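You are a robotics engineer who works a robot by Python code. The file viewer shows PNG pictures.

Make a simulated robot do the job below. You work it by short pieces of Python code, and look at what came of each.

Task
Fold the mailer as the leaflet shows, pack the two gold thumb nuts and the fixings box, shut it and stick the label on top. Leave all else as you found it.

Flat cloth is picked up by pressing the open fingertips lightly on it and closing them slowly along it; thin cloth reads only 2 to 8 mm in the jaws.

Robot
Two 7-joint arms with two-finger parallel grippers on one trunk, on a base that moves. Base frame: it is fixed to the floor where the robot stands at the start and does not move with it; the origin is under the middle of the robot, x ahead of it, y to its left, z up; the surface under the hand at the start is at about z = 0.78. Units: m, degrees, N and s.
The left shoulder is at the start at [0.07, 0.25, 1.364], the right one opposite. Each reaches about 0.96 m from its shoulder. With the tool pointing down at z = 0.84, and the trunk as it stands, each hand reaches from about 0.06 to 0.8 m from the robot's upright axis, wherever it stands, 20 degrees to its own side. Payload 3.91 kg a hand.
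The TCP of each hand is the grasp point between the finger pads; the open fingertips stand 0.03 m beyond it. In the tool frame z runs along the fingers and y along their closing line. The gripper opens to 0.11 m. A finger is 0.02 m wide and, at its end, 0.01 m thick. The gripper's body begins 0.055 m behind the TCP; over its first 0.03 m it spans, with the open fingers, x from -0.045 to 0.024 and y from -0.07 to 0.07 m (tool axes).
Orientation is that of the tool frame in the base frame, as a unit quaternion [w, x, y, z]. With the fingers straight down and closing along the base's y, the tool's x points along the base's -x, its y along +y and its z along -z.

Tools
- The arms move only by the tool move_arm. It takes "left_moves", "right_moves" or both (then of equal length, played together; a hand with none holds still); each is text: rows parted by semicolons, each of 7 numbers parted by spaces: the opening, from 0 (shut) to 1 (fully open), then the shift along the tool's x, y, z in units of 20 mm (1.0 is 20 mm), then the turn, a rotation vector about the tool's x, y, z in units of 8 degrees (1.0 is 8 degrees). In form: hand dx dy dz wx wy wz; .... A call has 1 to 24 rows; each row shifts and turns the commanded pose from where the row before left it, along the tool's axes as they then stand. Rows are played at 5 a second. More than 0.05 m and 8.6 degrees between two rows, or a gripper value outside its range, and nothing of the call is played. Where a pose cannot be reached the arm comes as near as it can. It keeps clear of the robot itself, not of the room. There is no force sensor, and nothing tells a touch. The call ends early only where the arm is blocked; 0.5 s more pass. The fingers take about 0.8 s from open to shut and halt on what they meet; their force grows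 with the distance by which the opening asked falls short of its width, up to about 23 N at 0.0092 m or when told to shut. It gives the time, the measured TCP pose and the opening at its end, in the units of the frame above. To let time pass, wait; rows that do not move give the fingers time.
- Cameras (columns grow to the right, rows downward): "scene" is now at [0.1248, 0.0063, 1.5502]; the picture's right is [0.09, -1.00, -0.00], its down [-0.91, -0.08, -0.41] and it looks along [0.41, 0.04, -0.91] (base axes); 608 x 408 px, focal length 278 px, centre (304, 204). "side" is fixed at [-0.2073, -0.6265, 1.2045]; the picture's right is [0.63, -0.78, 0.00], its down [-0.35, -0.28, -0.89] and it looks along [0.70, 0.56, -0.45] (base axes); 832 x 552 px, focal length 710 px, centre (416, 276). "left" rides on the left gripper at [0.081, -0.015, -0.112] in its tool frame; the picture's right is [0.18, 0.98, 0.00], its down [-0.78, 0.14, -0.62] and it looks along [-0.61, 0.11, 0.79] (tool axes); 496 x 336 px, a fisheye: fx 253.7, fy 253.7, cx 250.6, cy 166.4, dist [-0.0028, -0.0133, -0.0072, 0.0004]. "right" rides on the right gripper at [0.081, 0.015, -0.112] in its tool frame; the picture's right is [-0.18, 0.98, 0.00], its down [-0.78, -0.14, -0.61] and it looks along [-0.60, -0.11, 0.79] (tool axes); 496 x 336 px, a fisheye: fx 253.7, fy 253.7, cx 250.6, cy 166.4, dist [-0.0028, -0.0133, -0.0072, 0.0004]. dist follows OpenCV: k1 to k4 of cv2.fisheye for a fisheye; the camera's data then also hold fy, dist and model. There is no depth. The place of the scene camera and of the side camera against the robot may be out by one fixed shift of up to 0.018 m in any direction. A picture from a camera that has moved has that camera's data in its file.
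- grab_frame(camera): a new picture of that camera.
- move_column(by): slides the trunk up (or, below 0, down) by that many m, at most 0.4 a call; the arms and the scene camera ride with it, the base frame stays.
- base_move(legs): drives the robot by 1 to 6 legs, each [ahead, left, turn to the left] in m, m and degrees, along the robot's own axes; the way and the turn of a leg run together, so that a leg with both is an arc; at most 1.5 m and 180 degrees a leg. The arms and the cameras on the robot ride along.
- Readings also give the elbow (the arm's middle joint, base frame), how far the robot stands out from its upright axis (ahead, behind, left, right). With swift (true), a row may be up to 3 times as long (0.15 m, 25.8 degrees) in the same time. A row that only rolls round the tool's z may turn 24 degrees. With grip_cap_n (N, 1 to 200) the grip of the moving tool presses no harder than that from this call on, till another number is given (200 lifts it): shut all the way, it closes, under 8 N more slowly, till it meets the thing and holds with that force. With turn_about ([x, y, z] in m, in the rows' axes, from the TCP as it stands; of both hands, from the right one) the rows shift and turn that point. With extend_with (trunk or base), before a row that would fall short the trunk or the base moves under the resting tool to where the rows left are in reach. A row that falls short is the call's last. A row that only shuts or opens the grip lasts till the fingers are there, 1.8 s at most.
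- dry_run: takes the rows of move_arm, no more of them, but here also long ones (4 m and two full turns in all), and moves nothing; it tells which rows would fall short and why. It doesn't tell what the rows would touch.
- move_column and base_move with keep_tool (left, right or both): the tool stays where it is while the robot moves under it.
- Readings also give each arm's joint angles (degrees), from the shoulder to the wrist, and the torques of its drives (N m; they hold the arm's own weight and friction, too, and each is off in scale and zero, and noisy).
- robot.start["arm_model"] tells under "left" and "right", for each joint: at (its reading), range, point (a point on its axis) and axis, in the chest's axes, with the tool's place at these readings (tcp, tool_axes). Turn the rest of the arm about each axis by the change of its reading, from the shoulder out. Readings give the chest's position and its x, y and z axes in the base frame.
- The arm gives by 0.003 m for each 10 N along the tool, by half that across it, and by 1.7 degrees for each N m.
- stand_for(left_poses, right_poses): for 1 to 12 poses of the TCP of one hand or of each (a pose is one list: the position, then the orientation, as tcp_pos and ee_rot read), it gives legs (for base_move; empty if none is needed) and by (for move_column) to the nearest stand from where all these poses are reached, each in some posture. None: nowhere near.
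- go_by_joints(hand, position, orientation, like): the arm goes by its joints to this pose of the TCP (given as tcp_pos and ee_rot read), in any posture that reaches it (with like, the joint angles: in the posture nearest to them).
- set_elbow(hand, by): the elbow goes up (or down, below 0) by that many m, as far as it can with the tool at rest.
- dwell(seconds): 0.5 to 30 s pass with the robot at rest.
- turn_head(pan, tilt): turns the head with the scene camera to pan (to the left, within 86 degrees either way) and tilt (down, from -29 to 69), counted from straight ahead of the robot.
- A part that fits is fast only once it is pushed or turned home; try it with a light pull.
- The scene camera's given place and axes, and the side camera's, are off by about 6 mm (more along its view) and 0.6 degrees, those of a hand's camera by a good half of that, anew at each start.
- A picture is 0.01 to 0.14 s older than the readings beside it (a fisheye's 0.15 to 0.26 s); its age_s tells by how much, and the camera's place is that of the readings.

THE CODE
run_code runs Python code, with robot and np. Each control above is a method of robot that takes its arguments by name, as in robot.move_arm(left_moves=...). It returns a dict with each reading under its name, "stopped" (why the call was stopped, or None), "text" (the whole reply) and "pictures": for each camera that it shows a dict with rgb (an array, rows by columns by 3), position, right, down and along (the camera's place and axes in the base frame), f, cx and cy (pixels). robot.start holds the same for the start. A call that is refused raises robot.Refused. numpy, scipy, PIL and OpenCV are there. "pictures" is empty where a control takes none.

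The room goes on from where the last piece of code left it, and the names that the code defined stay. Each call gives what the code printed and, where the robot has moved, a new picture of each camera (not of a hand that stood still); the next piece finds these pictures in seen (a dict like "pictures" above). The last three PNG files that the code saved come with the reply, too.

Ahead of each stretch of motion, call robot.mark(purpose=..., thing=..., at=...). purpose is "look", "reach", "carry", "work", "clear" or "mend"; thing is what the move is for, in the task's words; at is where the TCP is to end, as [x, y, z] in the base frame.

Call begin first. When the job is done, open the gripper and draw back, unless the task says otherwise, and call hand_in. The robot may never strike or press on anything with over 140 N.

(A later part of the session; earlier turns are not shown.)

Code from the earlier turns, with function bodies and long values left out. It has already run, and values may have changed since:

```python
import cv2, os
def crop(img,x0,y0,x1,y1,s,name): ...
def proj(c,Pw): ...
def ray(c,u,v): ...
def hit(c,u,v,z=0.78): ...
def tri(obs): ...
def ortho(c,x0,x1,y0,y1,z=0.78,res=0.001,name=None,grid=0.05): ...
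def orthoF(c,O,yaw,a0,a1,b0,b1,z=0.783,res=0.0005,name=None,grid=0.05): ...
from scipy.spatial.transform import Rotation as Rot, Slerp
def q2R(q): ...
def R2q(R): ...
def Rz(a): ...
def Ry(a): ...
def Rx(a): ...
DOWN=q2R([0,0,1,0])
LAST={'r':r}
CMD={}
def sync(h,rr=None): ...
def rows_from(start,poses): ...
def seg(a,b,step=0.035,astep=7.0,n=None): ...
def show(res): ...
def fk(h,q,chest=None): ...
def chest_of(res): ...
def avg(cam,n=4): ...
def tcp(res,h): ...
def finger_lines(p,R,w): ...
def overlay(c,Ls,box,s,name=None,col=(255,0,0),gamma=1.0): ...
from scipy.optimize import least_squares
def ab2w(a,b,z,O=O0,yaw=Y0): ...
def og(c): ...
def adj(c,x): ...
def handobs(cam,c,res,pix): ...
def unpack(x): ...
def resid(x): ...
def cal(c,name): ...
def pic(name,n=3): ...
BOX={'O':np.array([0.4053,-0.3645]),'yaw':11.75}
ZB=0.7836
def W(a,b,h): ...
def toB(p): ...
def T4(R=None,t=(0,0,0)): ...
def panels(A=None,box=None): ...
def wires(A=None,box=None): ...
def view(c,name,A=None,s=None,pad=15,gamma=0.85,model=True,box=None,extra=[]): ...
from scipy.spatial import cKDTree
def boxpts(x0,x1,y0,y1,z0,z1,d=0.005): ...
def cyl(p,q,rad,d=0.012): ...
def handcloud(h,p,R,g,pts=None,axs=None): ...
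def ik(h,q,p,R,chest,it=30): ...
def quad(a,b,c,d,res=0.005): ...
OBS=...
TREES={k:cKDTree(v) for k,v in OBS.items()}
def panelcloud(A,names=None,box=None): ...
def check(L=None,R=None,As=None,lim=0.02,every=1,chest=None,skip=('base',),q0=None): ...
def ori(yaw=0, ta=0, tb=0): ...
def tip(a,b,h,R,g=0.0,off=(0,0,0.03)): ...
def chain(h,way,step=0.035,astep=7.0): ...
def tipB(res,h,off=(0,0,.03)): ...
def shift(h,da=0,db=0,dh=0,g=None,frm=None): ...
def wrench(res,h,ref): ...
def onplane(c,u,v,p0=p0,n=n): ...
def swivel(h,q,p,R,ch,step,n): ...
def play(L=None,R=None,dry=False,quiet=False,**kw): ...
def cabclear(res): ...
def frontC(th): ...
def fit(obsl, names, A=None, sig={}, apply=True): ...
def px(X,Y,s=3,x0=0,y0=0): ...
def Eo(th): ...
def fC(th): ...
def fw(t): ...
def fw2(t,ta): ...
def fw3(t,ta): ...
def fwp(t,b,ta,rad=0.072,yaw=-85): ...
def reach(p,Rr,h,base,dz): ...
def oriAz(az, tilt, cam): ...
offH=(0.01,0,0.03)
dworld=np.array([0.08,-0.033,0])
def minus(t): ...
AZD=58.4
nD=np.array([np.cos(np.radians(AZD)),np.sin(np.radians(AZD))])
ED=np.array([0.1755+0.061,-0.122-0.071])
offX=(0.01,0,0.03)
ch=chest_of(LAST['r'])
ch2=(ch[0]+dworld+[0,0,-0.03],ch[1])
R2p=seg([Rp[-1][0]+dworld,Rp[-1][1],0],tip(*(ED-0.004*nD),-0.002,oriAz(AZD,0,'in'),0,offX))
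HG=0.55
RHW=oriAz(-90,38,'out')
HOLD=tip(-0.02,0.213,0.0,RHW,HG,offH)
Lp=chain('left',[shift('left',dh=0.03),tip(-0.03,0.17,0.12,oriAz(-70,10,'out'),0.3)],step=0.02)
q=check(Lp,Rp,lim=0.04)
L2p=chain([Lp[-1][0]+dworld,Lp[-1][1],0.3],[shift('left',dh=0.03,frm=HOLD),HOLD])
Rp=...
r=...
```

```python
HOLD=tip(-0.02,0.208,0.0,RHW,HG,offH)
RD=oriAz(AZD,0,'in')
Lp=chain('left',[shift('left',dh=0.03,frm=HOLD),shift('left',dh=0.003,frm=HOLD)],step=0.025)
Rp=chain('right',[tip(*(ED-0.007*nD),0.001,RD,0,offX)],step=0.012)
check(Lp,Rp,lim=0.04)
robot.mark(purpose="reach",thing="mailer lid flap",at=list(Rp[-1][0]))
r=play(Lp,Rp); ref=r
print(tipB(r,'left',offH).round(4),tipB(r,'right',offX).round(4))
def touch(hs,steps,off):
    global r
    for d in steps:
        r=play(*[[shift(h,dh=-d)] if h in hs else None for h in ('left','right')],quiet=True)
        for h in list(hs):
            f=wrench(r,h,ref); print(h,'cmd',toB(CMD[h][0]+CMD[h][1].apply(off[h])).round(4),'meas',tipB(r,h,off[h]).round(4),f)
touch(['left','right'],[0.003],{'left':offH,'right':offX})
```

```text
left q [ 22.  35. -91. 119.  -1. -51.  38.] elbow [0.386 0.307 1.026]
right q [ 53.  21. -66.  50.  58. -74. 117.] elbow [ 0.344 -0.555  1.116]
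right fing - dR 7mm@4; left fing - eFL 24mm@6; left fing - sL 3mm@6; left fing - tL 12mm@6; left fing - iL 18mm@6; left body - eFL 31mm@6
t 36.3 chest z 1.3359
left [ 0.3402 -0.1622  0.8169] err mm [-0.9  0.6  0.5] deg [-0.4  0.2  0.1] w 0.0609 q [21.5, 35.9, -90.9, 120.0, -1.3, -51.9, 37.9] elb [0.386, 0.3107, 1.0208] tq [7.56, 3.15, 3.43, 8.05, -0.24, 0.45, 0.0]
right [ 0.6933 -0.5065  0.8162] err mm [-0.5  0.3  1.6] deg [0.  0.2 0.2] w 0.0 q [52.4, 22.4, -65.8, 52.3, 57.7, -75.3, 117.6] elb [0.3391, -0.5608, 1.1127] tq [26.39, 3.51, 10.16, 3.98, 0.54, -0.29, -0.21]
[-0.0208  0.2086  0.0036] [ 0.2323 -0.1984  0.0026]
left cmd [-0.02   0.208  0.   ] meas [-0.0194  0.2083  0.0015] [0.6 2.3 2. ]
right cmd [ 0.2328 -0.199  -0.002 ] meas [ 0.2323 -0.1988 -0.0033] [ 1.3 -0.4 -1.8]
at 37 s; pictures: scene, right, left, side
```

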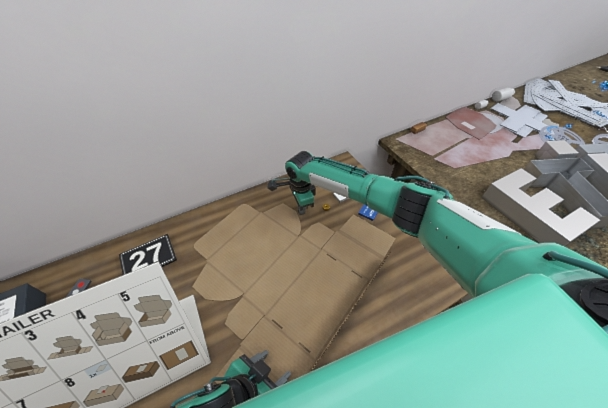

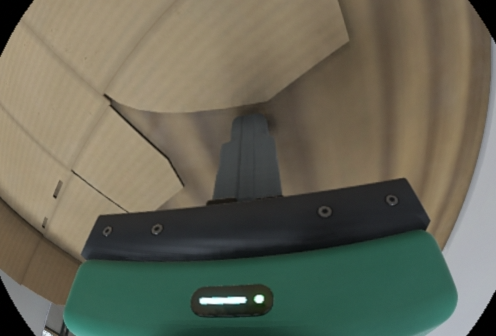

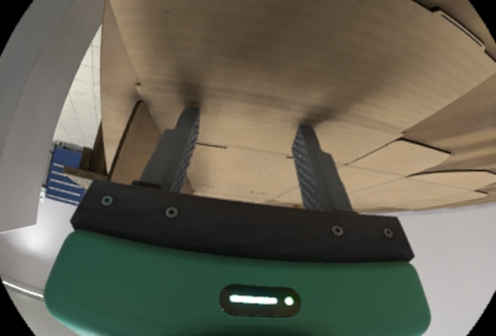

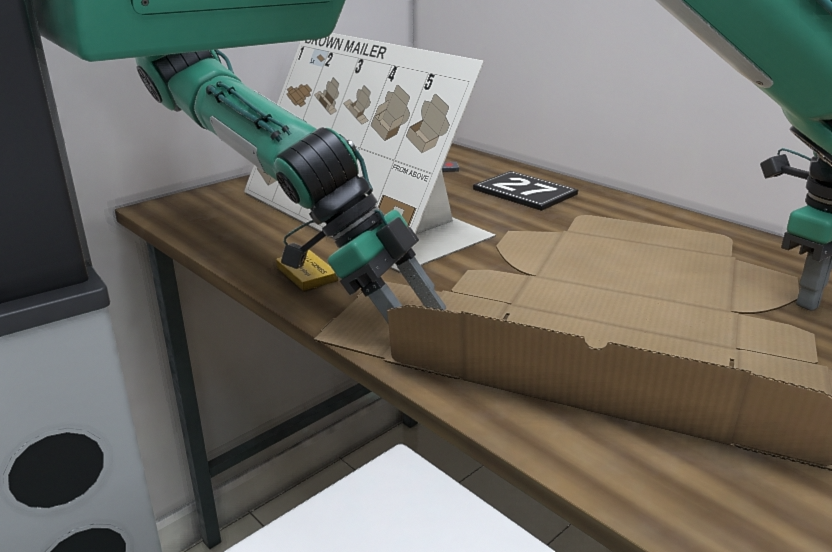

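```python
def vo(c0,c1,box,z,dof=6):
    # displacement of the camera between two pictures of a plane at height z (world mm, box axes)
    x0,y0,x1,y1=box; us,vs=np.meshgrid(np.arange(x0,x1,2)+.5,np.arange(y0,y1,2)+.5)
    X=np.array([hit(c0,u,v,z) for u,v in zip(us.ravel(),vs.ravel())])
    def prep(c):
        g=np.log(c['rgb'].astype(np.float32).mean(2)+10); return cv2.GaussianBlur(g,(0,0),1.2)-cv2.GaussianBlur(g,(0,0),7)
    g0,g1=prep(c0),prep(c1)
    from scipy.ndimage import map_coordinates
    def samp(g,uv): return map_coordinates(g,[uv[:,1]-.5,uv[:,0]-.5],order=1,mode='nearest')
    a=samp(g0,proj(c0,X))
    def f(x):
        c=dict(c0); c['position']=c0['position']+x[:3]*1e-3
        if dof==6:
            Rr=Rot.from_rotvec(x[3:]*3e-3)
            for k in ('right','down','along'): c[k]=Rr.apply(c0[k])
        return np.concatenate([samp(g1,proj(c,X))-a,x[3:]*0.02])
    best=None
    for st_ in ([0,0,0],[0,0,-2.],(c1['position']-c0['position'])*1e3):
        so=least_squares(f,np.r_[st_,np.zeros(dof-3)]+0.01,loss='soft_l1',f_scale=0.01,diff_step=None,x_scale=1.0)
        if best is None or so.cost<best.cost: best=so
    return Rz(-BOX['yaw']).apply(best.x[:3]).round(2),np.degrees(best.x[3:]*3e-3).round(2)
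R0_=pic('right'); L0_=pic('left'); ref=r
robot.mark(purpose="work",thing="mailer left wing (hold down)",at=list(shift('left',dh=-0.005)[0]))
r=play([shift('left',dh=-0.005)],[shift('right',dh=-0.002)])
print(wrench(r,'left',ref),wrench(r,'right',ref))
R1_=pic('right'); L1_=pic('left')
print('R',vo(R0_,R1_,(40,10,400,105),ZB-0.002),vo(R0_,R1_,(40,10,400,105),ZB-0.002,3)); print('L',vo(L0_,L1_,(140,5,440,100),ZB-0.001),vo(L0_,L1_,(140,5,440,100),ZB-0.001,3))
overlay(R1_,wires(),(170,70,330,170),8,'a.png',gamma=0.7);
```

```text
t 37.4 chest z 1.3361
left [ 0.3401 -0.163   0.8123] err mm [-1.  -0.2  3.9] deg [-0.3  0.   0.2] w 0.0612 q [21.1, 35.6, -90.8, 119.1, -1.8, -51.2, 38.0] elb [0.3852, 0.3064, 1.022] tq [5.53, 3.25, 1.86, 5.87, 0.27, 0.18, 0.07]
right [ 0.6938 -0.5058  0.8097] err mm [-0.   1.   0.1] deg [0.  0.2 0.2] w 0.0 q [52.2, 21.9, -65.8, 51.2, 57.5, -74.7, 117.1] elb [0.3402, -0.5597, 1.109] tq [25.85, 3.22, 9.98, 3.45, 0.29, 0.08, -0.19]
[-2.4 -3.8 -8.5] [ 0.5 -0.6 -0.9]
R (array([ 0.18, -0.21, -1.34]), array([ 0.,  0., -0.])) (array([ 0.2 , -0.17, -1.29]), array([], dtype=float64))
L (array([ 0.74,  0.47, -2.01]), array([-0.15,  0.15, -0.11])) (array([ 0.12,  0.42, -1.76]), array([], dtype=float64))
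at 37 s; pictures: scene, side, a.png
```

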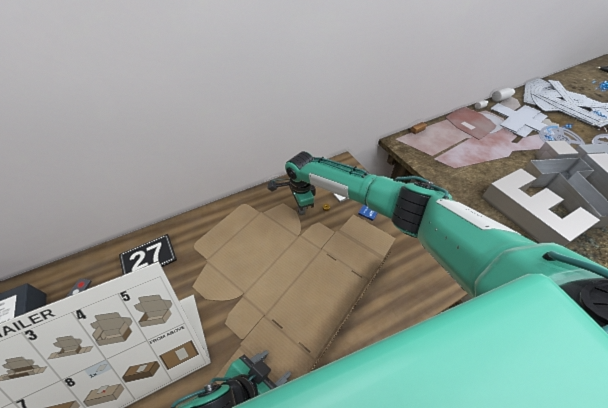

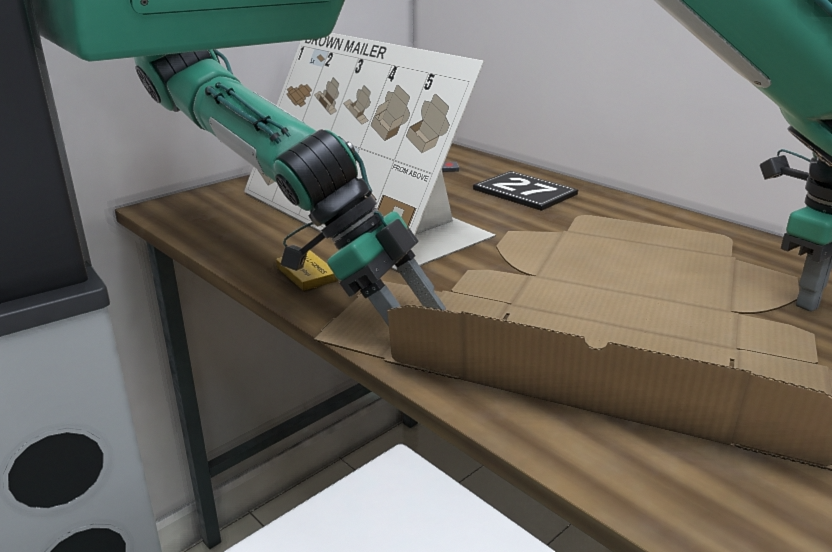

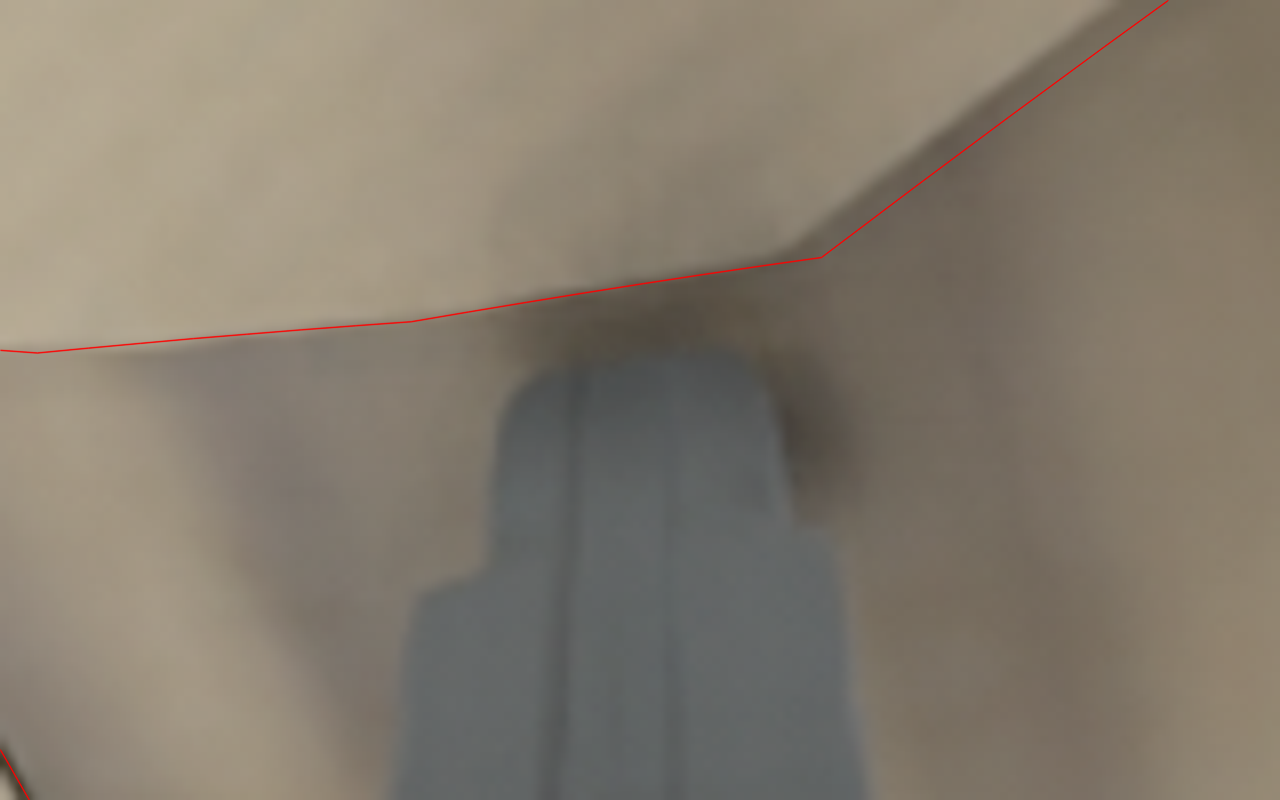

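```python
C0=toB(CMD['right'][0]+CMD['right'][1].apply(offX)); print(C0)
hT=C0[2]+0.0007     # commanded height at which the right tip just touches the table
e0=np.array([0.85,-0.524,0]); e0/=np.linalg.norm(e0)
def dustpose(eps,alpha,d,inter,rad=0.071,a0=ED[0]):
    Re=Rx(-eps); e=Re.apply(e0)
    E=np.array([a0,-0.122,hT+0.0012])+Re.apply([0,-rad,0])+Re.apply([nD[0],nD[1],0])*inter
    nh=np.cross([0,0,1],e); nh/=np.linalg.norm(nh)      # horizontal, inward
    dn=np.cross(nh,e); dn*= -np.sign(dn[2])
    z=np.cos(np.radians(alpha))*dn+np.sin(np.radians(alpha))*nh; x=np.cos(np.radians(alpha))*nh-np.sin(np.radians(alpha))*dn
    Rr=Rz(BOX['yaw'])*Rot.from_matrix(np.array([x,np.cross(z,x),z]).T)
    c=E+d*z
    return tip(*c,Rr,0,offX)
t0=dustpose(0,0,0.0012,0); print(toB(t0[0]+t0[1].apply(offX)),np.degrees((t0[1]*CMD['right'][1].inv()).magnitude()))
Ra=[dustpose(0,0,0.0014,-0.002),dustpose(0,0,0.0014,0.001),dustpose(0,0,0.0013,0.0025),dustpose(3,1,0.0012,0.003),dustpose(7,3,0.0012,0.0033),dustpose(12,7,0.0012,0.0036)]
robot.mark(purpose="work",thing="mailer lid flap",at=list(Ra[-1][0]))
r=play(R=Ra); print(wrench(r,'left',ref),wrench(r,'right',ref))
view(pic('right'),'a.png',A={'dR':12},box=(60,0,420,200),s=4); view(pic('side'),'b.png',A={'dR':12},box=(682,230,832,380),s=6);
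```

```text
[ 0.2328321  -0.19896209 -0.004     ]
[ 0.2365 -0.193  -0.0033] 0.05261110414818031
t 39.2 chest z 1.336
left [ 0.34   -0.1629  0.8122] err mm [-1.1 -0.1  3.8] deg [-0.3  0.   0.2] w 0.0608 q [21.0, 35.7, -90.7, 119.1, -2.0, -51.1, 38.1] elb [0.3817, 0.3088, 1.0194] tq [6.35, 4.8, 2.43, 5.36, 0.01, -0.2, 0.03]
right [ 0.6919 -0.4979  0.8232] err mm [-0.8 -0.1  0.4] deg [-0.1  0.2  0.2] w 0.0 q [48.9, 26.7, -62.3, 60.6, 58.5, -69.0, 117.9] elb [0.3098, -0.5852, 1.1027] tq [24.09, 4.42, 11.12, 3.41, 0.51, -0.13, -0.19]
[-0.2 -2.2 -7.7] [-1.  -0.3 -1. ]
a.png box (60, 0, 420, 200) scale 4
b.png box (682, 230, 832, 380) scale 6
at 39 s; pictures: scene, right, side, a.png, b.png
```

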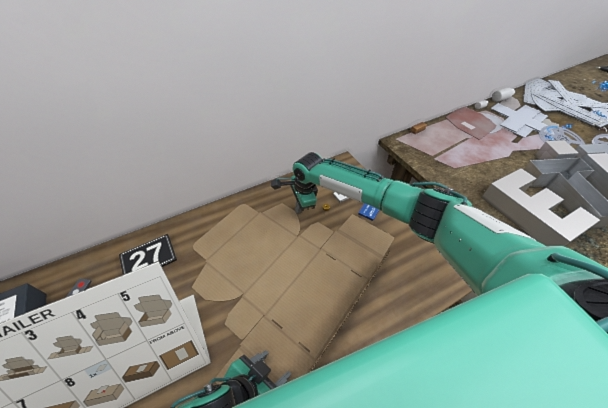

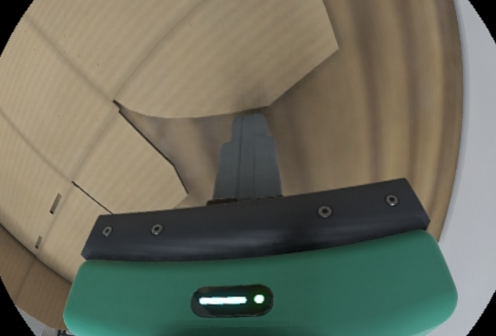

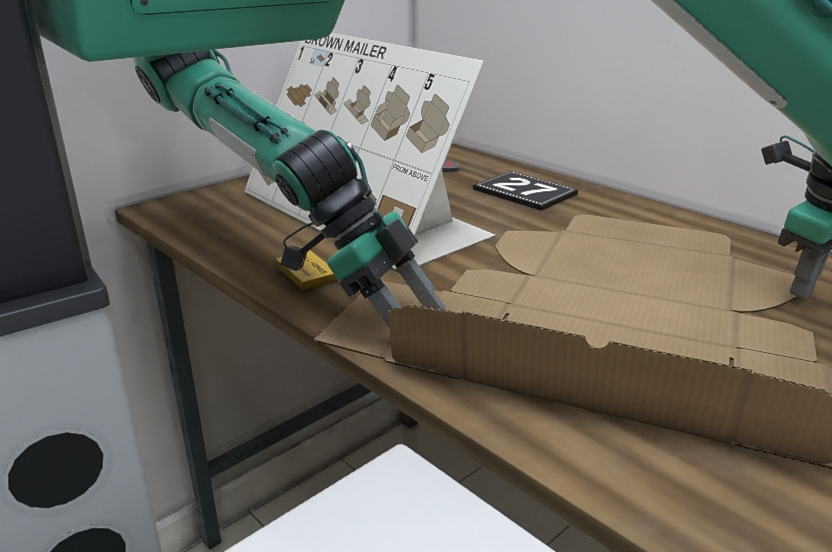

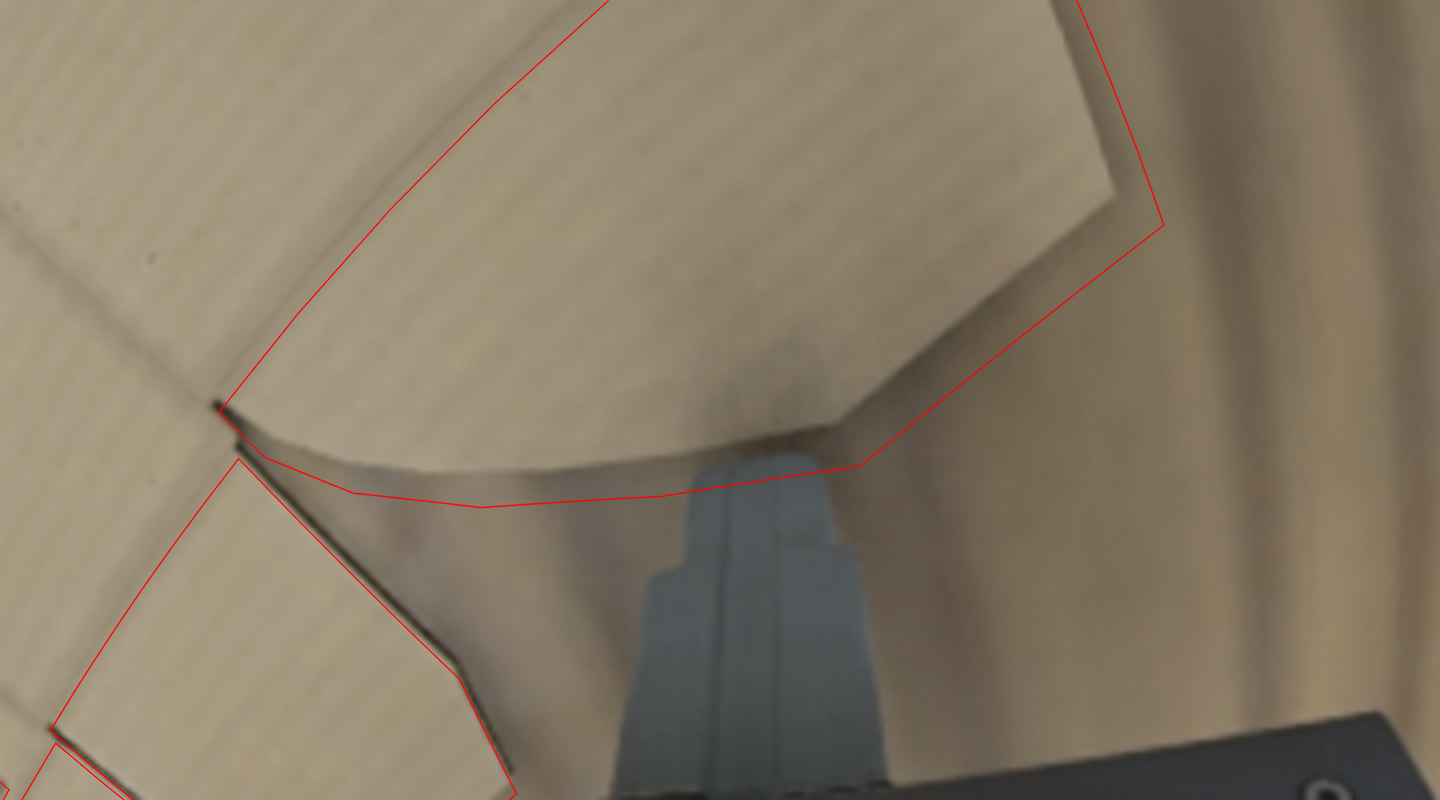

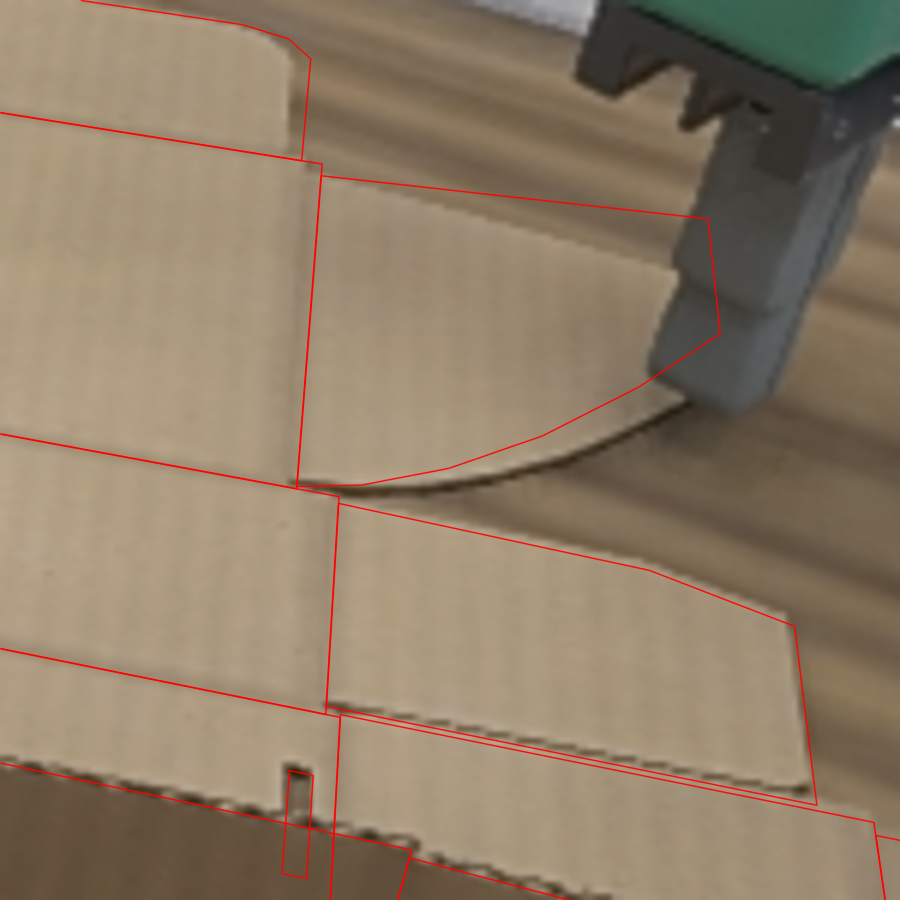

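```python
cR=pic('right'); cD=pic('side')
fit([(cR,'dR',(.079,.074),px(836,423,4,60,0)),(cR,'dR',(.079,.134),px(1114,195,4,60,0)),(cR,'B',(.089,-.122),px(214,403,4,60,0)),(cR,'B',(0,-.13),px(52,727,4,60,0)),
     (cD,'base',(-.0865,.1325),px(484,322,3,300,270)),(cD,'iL',(.085,.0805),px(49,203,3,300,270)),(cD,'B',(0,-.13),px(326,706,6,682,230)),(cD,'B',(.089,-.122),px(291,483,6,682,230))],['x','y','yaw'])
print('edge from hand cam',toB(hit(cR,*px(836,423,4,60,0),ZB-0.001)),toB(hit(cR,*px(1114,195,4,60,0),ZB-0.001)))
print('finger cmd',toB(CMD['right'][0]+CMD['right'][1].apply(offX)),'meas',tipB(r,'right',offX))
RD=oriAz(90,0,'in')
Rp=chain('right',[tip(0.268,-0.208,0.008,RD,0,offX),tip(0.268,-0.207,hT-0.0006,RD,0,offX)],step=0.02)
check(None,Rp,lim=0.02); play(R=Rp,dry=True)
```

```text
{'x': np.float64(0.1), 'y': np.float64(0.5), 'yaw': np.float64(0.5)} res [ 3.1 -0.4  2.5  0.9 -0.7  0.  -2.2  1.   0.6 -0.2 -1.4  0.9 -1.3  0.5
 -0.9  0.1]
{'O': array([ 0.41903059, -0.36750964]), 'yaw': np.float64(16.070282494376432)} {'F': 82}
edge from hand cam [ 0.247745   -0.20015186 -0.001     ] [ 0.30871809 -0.19978268 -0.001     ]
finger cmd [ 0.23665061 -0.19097377  0.01084028] meas [ 0.23576444 -0.19087852  0.01117803]
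left q [ 21.  36. -91. 118.  -1. -51.  38.] elbow [0.384 0.307 1.023]
right q [ 58.  12. -68.  32.  62. -70.  77.] elbow [ 0.391 -0.504  1.133]
left fing - sL 0mm@0; left fing - tL 7mm@0; left fing - iL 13mm@0; right fing - dR 6mm@5
every row is in reach
at 39 s; pictures: scene, side
```

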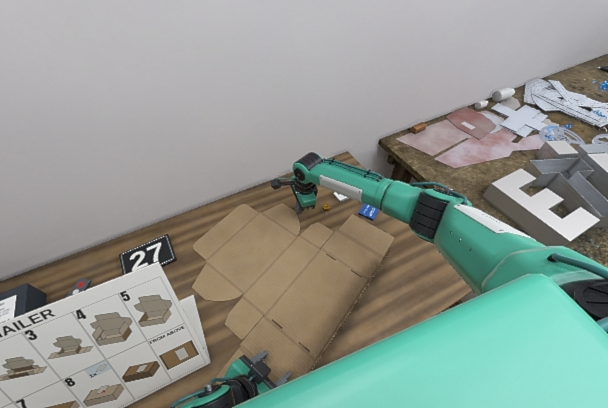

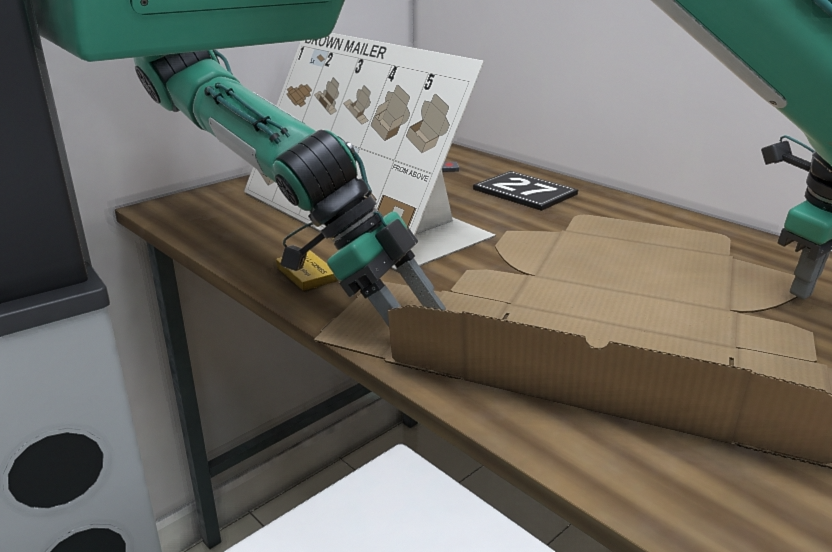

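```python
def pinch(a,Po,Pi,s=-1,yaw=0):
    # Po, Pi: (b,h) of the outer and inner pad's tip corner; s=-1 right side, +1 left side
    Po,Pi=np.array(Po),np.array(Pi); v=Po-Pi; w=np.linalg.norm(v); al=np.degrees(np.arctan2(v[1],s*v[0]))
    m=(Po+Pi)/2
    return tip(a,m[0],m[1],ori(yaw,tb=-s*al),min(1,w/0.11))
def padpose(a,Po,al,w,s=-1,yaw=0):
    t=np.radians(al); return pinch(a,Po,np.array(Po)-w*np.array([s*np.cos(t),np.sin(t)]),s,yaw)
aD=0.260
hov=pinch(aD,(-0.205,hT+0.004),(-0.095,hT+0.0065))
Rp=chain('right',[shift('right',dh=0.012,frm=hov),hov],step=0.02,astep=8); Rp[0][0]=Rp[0][0]+[0,0,0.008]
ch=chest_of(LAST['r']); ch2=(ch[0]+[0,0,-0.06],ch[1])
def arcP(eps,L=0.078,root=-0.122): t=np.radians(eps); return (root-L*np.cos(t),hT+L*np.sin(t))
hb=hT+0.0025
roll=[pinch(aD,arcP(e),(bi,hb-0.002)) for e,bi in ((6,-0.105),(14,-0.108),(22,-0.111),(30,-0.114))]+[padpose(aD,np.array(arcP(38))+[0,-0.002],28,0.075),padpose(aD,np.array(arcP(50))+[0.002,-0.005],28,0.075)]
check(None,Rp+roll,chest=ch2,lim=0.01); len(Rp)
```

```text
left q [ 24.  37. -90. 127.   3. -59.  37.] elbow [0.399 0.309 0.973]
right q [ 60.  20. -67.  45.  90. -84. -13.] elbow [ 0.375 -0.554  1.094]
left fing - sL 0mm@0; left fing - tL 7mm@0; right fing - dR 0mm@18; right fing - lid 1mm@16
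at 39 s; pictures: none, as the robot has not moved
```

```python
robot.mark(purpose="mend",thing="mailer lid flap (grip anew)",at=list(hov[0]))
L0_=pic('left')
r=robot.move_column(by=-0.06,keep_tool='both'); LAST['r']=r; show(r)
print('left moved',vo(L0_,pic('left'),(140,5,440,100),ZB-0.001))
```

```text
t 40.7 chest z 1.2774
left [ 0.3401 -0.1627  0.8123] err mm [-1.   0.1  3.9] deg [-0.2  0.1  0.2] w 0.0608 q [24.0, 36.5, -90.2, 127.8, 1.8, -59.1, 37.3] elb [0.3975, 0.3129, 0.9728] tq [7.4, 3.58, 3.33, 5.61, -0.24, 0.29, 0.07]
right [ 0.692  -0.4983  0.8232] err mm [-0.7 -0.5  0.4] deg [-0.1  0.2  0.2] w 0.0 q [51.9, 30.2, -62.6, 68.2, 60.4, -74.4, 121.6] elb [0.3099, -0.6035, 1.0689] tq [24.73, 3.2, 11.4, 2.57, 0.48, 0.08, -0.16]
left moved (array([ 0.05, -0.01,  0.17]), array([ 0.02, -0.  , -0.01]))
at 41 s; pictures: scene, side
```

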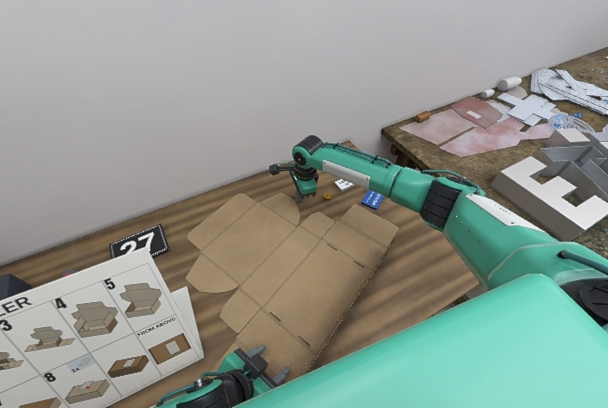

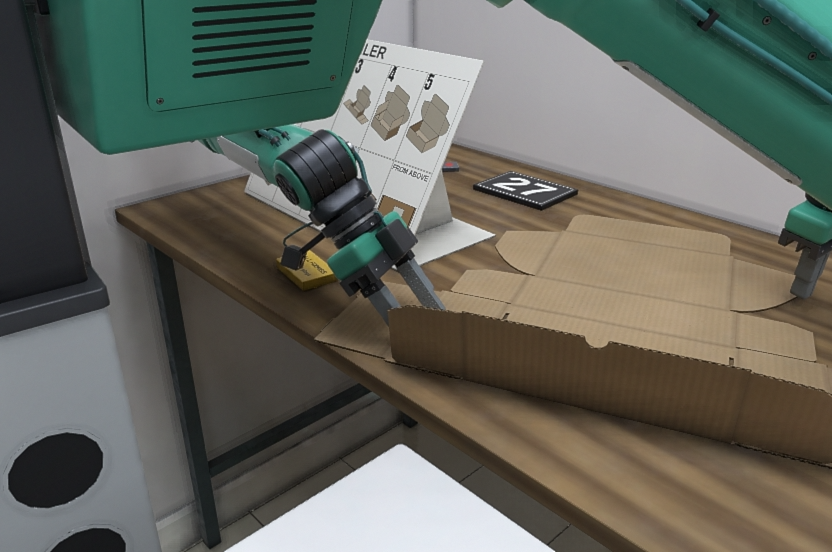

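```python
# turn quickly about the tool's own axis while opening
a0=CMD['right']; mid=tip(0.25,-0.17,0.022,ori(148,tb=1.3),0.2)
def yawp(y,a,b,h,g): return tip(a,b,h,ori(y,tb=1.3),g)
y0=np.degrees(np.arctan2(*(-Rz(-BOX['yaw']).apply(a0[1].apply([1,0,0]))[[1,0]]))); print(y0)
Rp=seg(a0,yawp(y0,0.25,-0.16,0.02,0.3),step=0.03,astep=8)
Rp+=seg(Rp[-1],yawp(0,aD,-0.15,0.016,1.0),astep=8)[:]
Rp+=[hov]
check(None,Rp,lim=0.012)
r=play(R=Rp); ref=r
view(pic('right'),'a.png',box=(60,0,420,200),s=4); view(pic('side'),'b.png',box=(682,230,832,380),s=6);
```

```text
-120.84148275255521
left q [ 25.  36. -90. 127.   3. -58.  37.] elbow [0.399 0.309 0.974]
right q [ 62.  21. -80.  59.  66. -76.   8.] elbow [ 0.374 -0.559  1.102]
left fing - sL 0mm@0; left fing - tL 7mm@0; right fing - lid 1mm@18; right fing - dR 5mm@18
t 44.9 chest z 1.2738
left [ 0.3402 -0.163   0.8123] err mm [-0.9 -0.2  3.9] deg [-0.3  0.1  0. ] w 0.0608 q [24.1, 36.5, -90.1, 128.2, 1.9, -59.3, 37.2] elb [0.4009, 0.3139, 0.9697] tq [7.67, 5.32, 3.17, 5.4, 0.04, 0.02, 0.01]
right [ 0.7092 -0.4391  0.8155] err mm [-1.  -0.1 -0. ] deg [0.1 0.3 0.1] w 0.1096 q [61.9, 22.0, -80.1, 60.9, 66.2, -77.0, 8.5] elb [0.3695, -0.5653, 1.099] tq [28.23, 1.96, 11.52, 1.78, 0.37, -0.42, 0.01]
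a.png box (60, 0, 420, 200) scale 4
b.png box (682, 230, 832, 380) scale 6
at 45 s; pictures: scene, right, side, a.png, b.png
```

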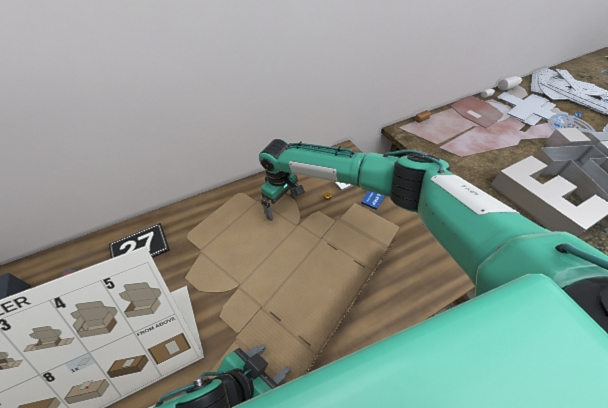

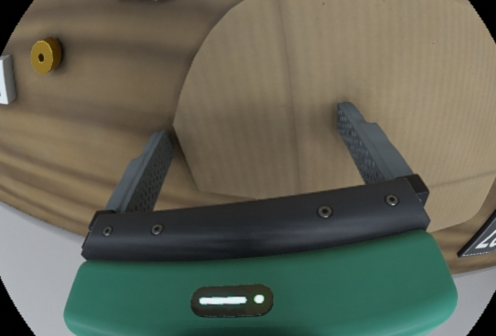

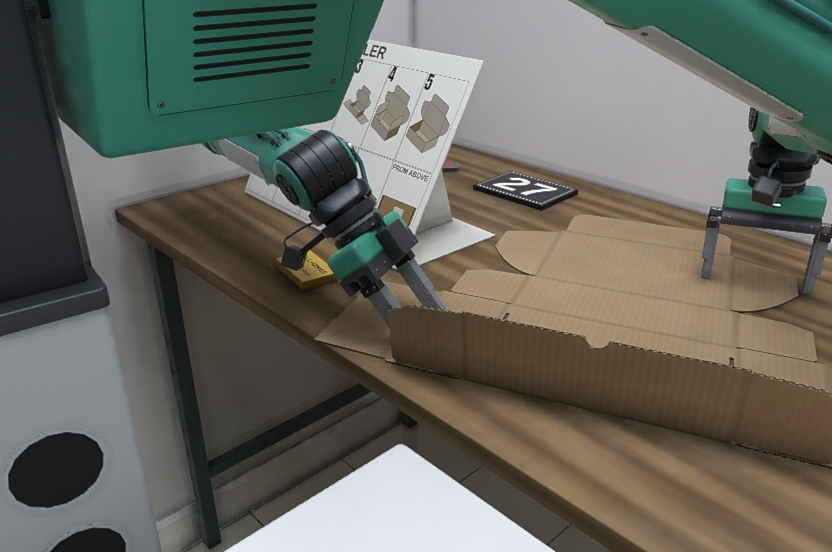

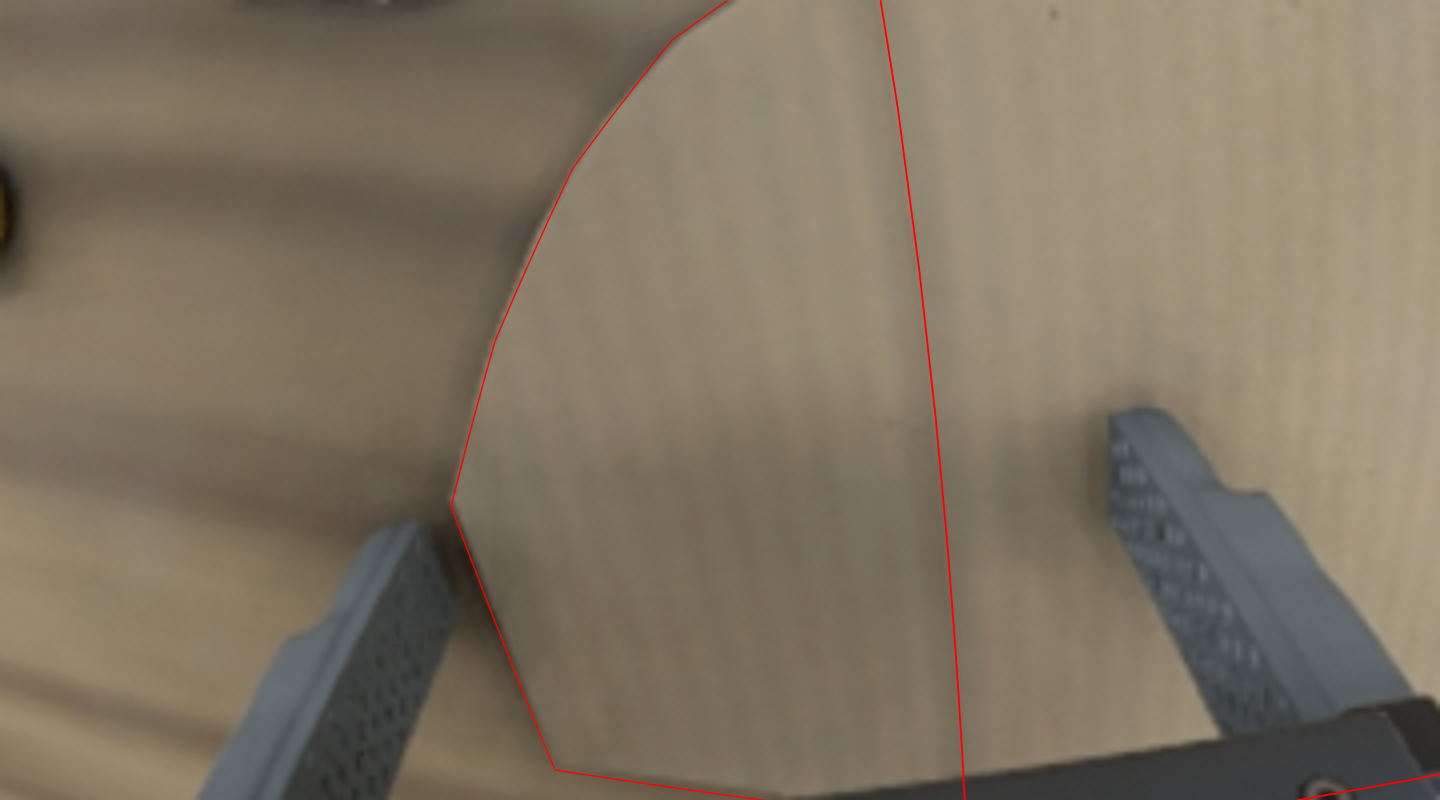

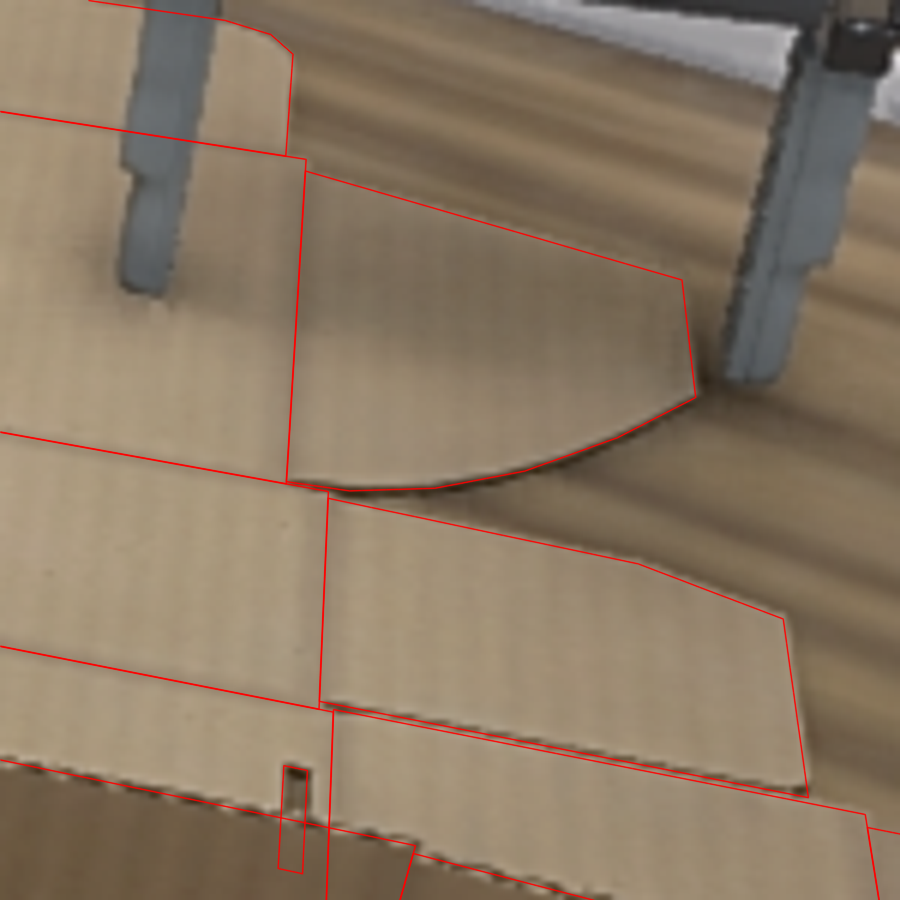

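```python
R0_=pic('right')
p1=shift('right',dh=-0.007); p2=[p1[0],p1[1],0.098/0.11]
robot.mark(purpose="work",thing="mailer lid flap",at=list(p1[0]))
r=play(R=[shift('right',dh=-0.004),p1,p2]); print(wrench(r,'right',ref))
R1_=pic('right'); print(vo(R0_,R1_,(20,10,170,110),ZB-0.003))
view(R1_,'a.png',box=(60,0,420,200),s=4,model=False); view(pic('side'),'b.png',box=(682,230,832,380),s=6);
```

```text
t 46.0 chest z 1.2756
left [ 0.3403 -0.163   0.8123] err mm [-0.8 -0.2  3.9] deg [-0.5 -0.  -0. ] w 0.0609 q [24.2, 36.5, -90.1, 128.0, 2.0, -59.1, 37.2] elb [0.4002, 0.3113, 0.9695] tq [6.98, 5.27, 2.29, 5.86, 0.29, -0.07, 0.08]
right [ 0.7089 -0.4358  0.8132] err mm [-1.3  3.2  4.7] deg [0.8 0.5 0.4] w 0.099 q [61.6, 21.7, -79.6, 60.1, 66.8, -76.6, 7.5] elb [0.3724, -0.5656, 1.1008] tq [23.71, 3.49, 9.56, -0.35, -0.71, 0.18, -0.2]
[  3.6  -3.7 -10.7]
(array([ 1.36,  4.4 , -1.46]), array([ 0.01,  0.05, -0.  ]))
a.png box (60, 0, 420, 200) scale 4
b.png box (682, 230, 832, 380) scale 6
at 46 s; pictures: scene, right, side, a.png, b.png
```

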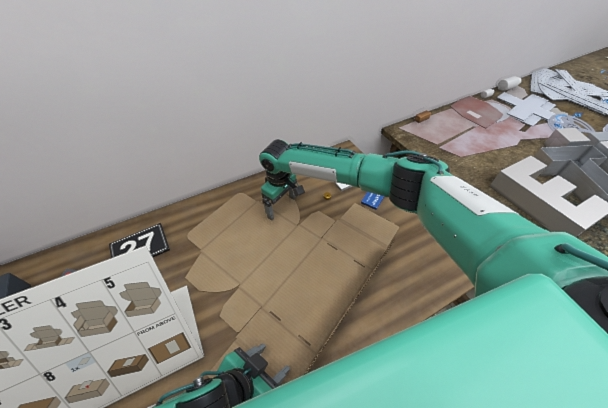

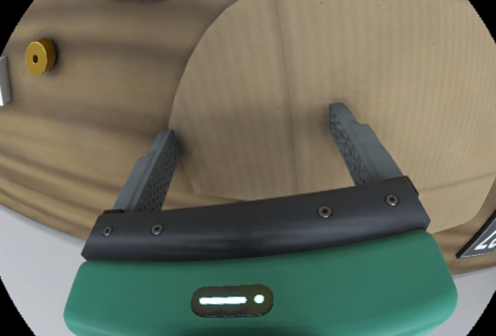

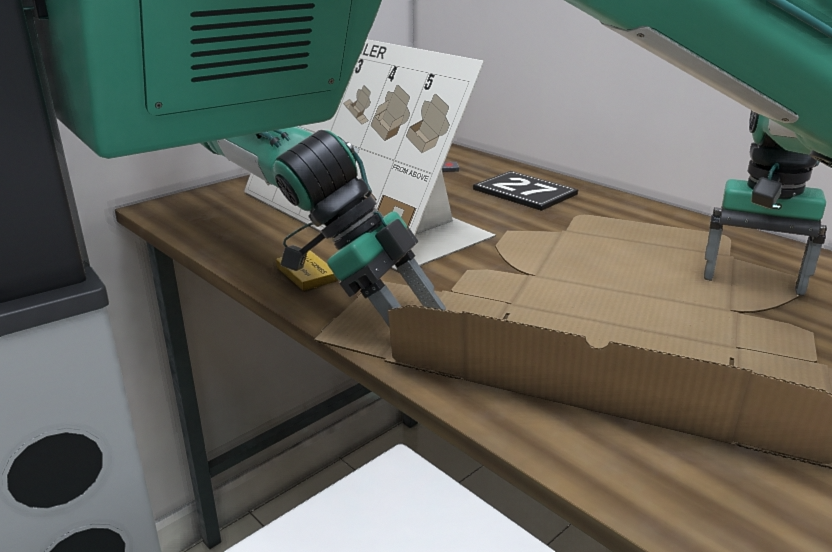

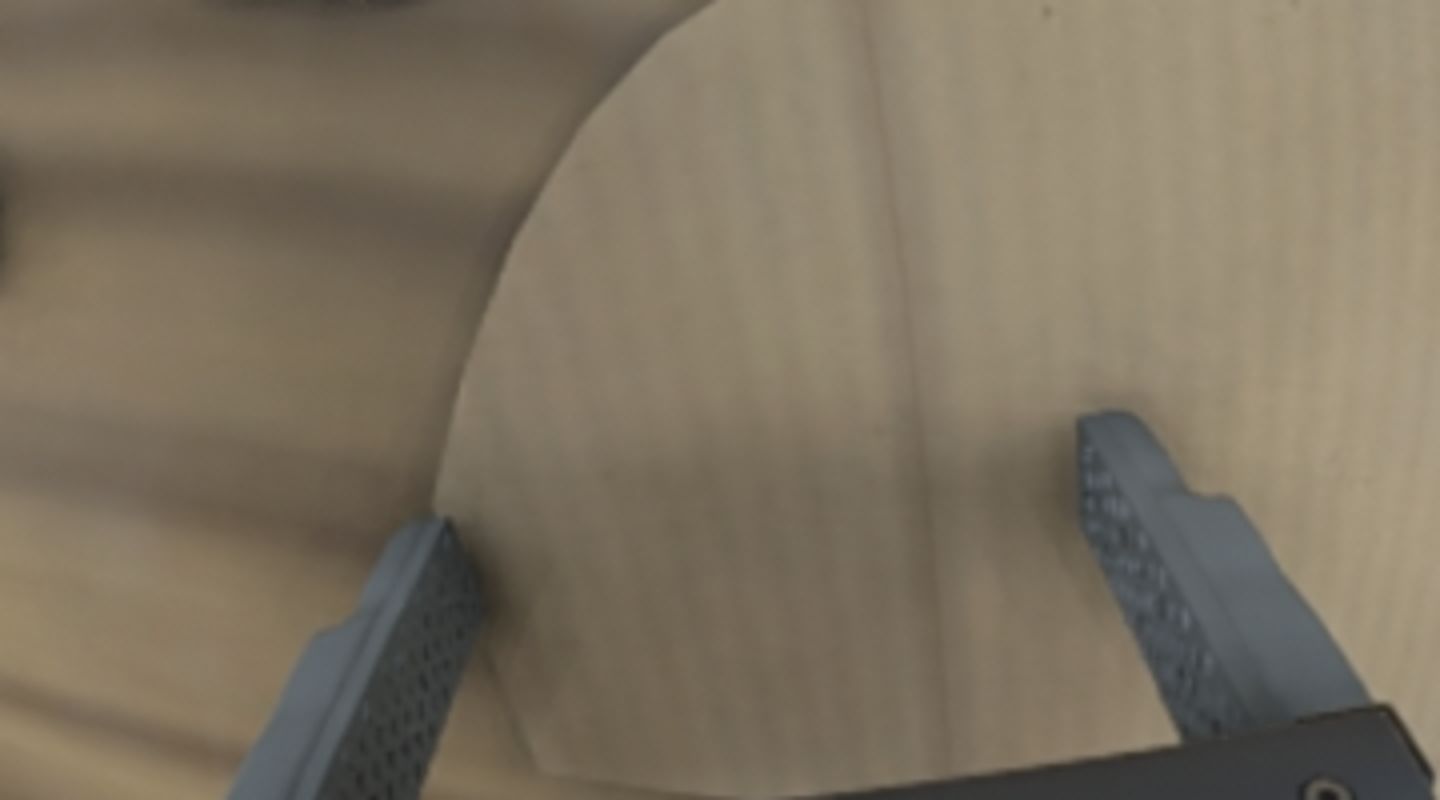

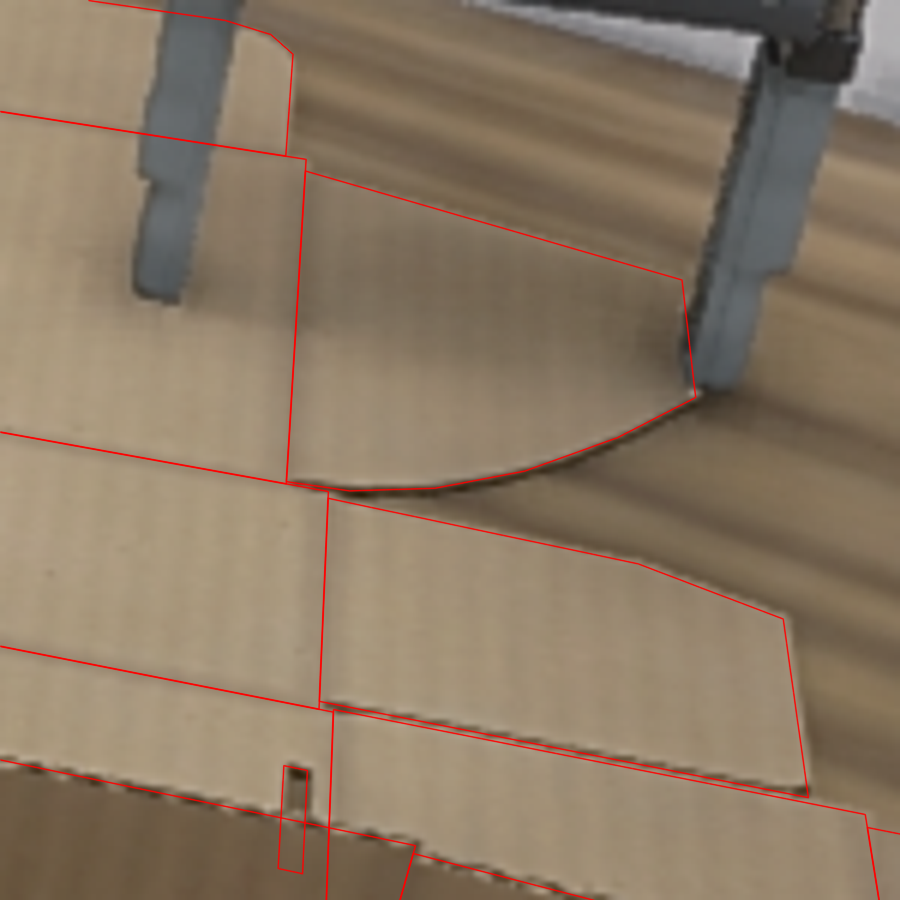

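```python
def pinch(a,Po,Pi,s=-1,yaw=0):
    Po,Pi=np.array(Po),np.array(Pi); v=Po-Pi; w=np.linalg.norm(v); al=np.degrees(np.arctan2(v[1],s*v[0]))
    m=(Po+Pi)/2
    return tip(a,m[0],m[1],ori(yaw,tb=s*al),min(1,w/0.11))
def pads(t):
    return [toB(t[0]+t[1].apply([0,y*t[2]*0.055,0.03])).round(4) for y in (-1,1)]
hov=pinch(aD,(-0.205,hT+0.004),(-0.095,hT+0.0068)); print(pads(hov))
up=shift('right',dh=0.008)
dn=shift('right',dh=-0.0072,frm=hov)
robot.mark(purpose="mend",thing="mailer lid flap (grip anew)",at=list(dn[0]))
r=play(R=[up,hov,hov,shift('right',dh=-0.004,frm=hov),dn,[dn[0],dn[1],0.098/0.11]]); print(wrench(r,'right',ref))
R1_=pic('right'); print(vo(R0_,R1_,(20,10,170,110),ZB-0.003))
view(R1_,'a.png',box=(60,0,420,200),s=4,model=False); view(pic('side'),'b.png',box=(682,230,832,380),s=6);
```

```text
[array([ 0.26  , -0.205 ,  0.0007]), array([ 0.26  , -0.095 ,  0.0035])]
t 47.7 chest z 1.2756
left [ 0.3403 -0.163   0.8123] err mm [-0.8 -0.2  3.9] deg [-0.4 -0.1  0.2] w 0.0608 q [24.2, 36.5, -90.1, 128.1, 2.0, -59.2, 37.2] elb [0.3995, 0.309, 0.9711] tq [7.16, 4.8, 2.62, 5.39, 0.2, 0.0, 0.1]
right [ 0.7101 -0.4411  0.8104] err mm [-0.5 -0.7  1.9] deg [ 0.1 -0.1 -0.2] w 0.0996 q [61.1, 21.9, -78.3, 59.0, 68.2, -76.3, 5.9] elb [0.3704, -0.565, 1.0963] tq [22.88, 1.33, 8.96, 0.74, 0.38, 0.09, -0.02]
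[  2.3   0.4 -10. ]
(array([-0.88, -2.84, -3.6 ]), array([0.27, 0.64, 0.  ]))
a.png box (60, 0, 420, 200) scale 4
b.png box (682, 230, 832, 380) scale 6
at 48 s; pictures: scene, right, side, a.png, b.png
```

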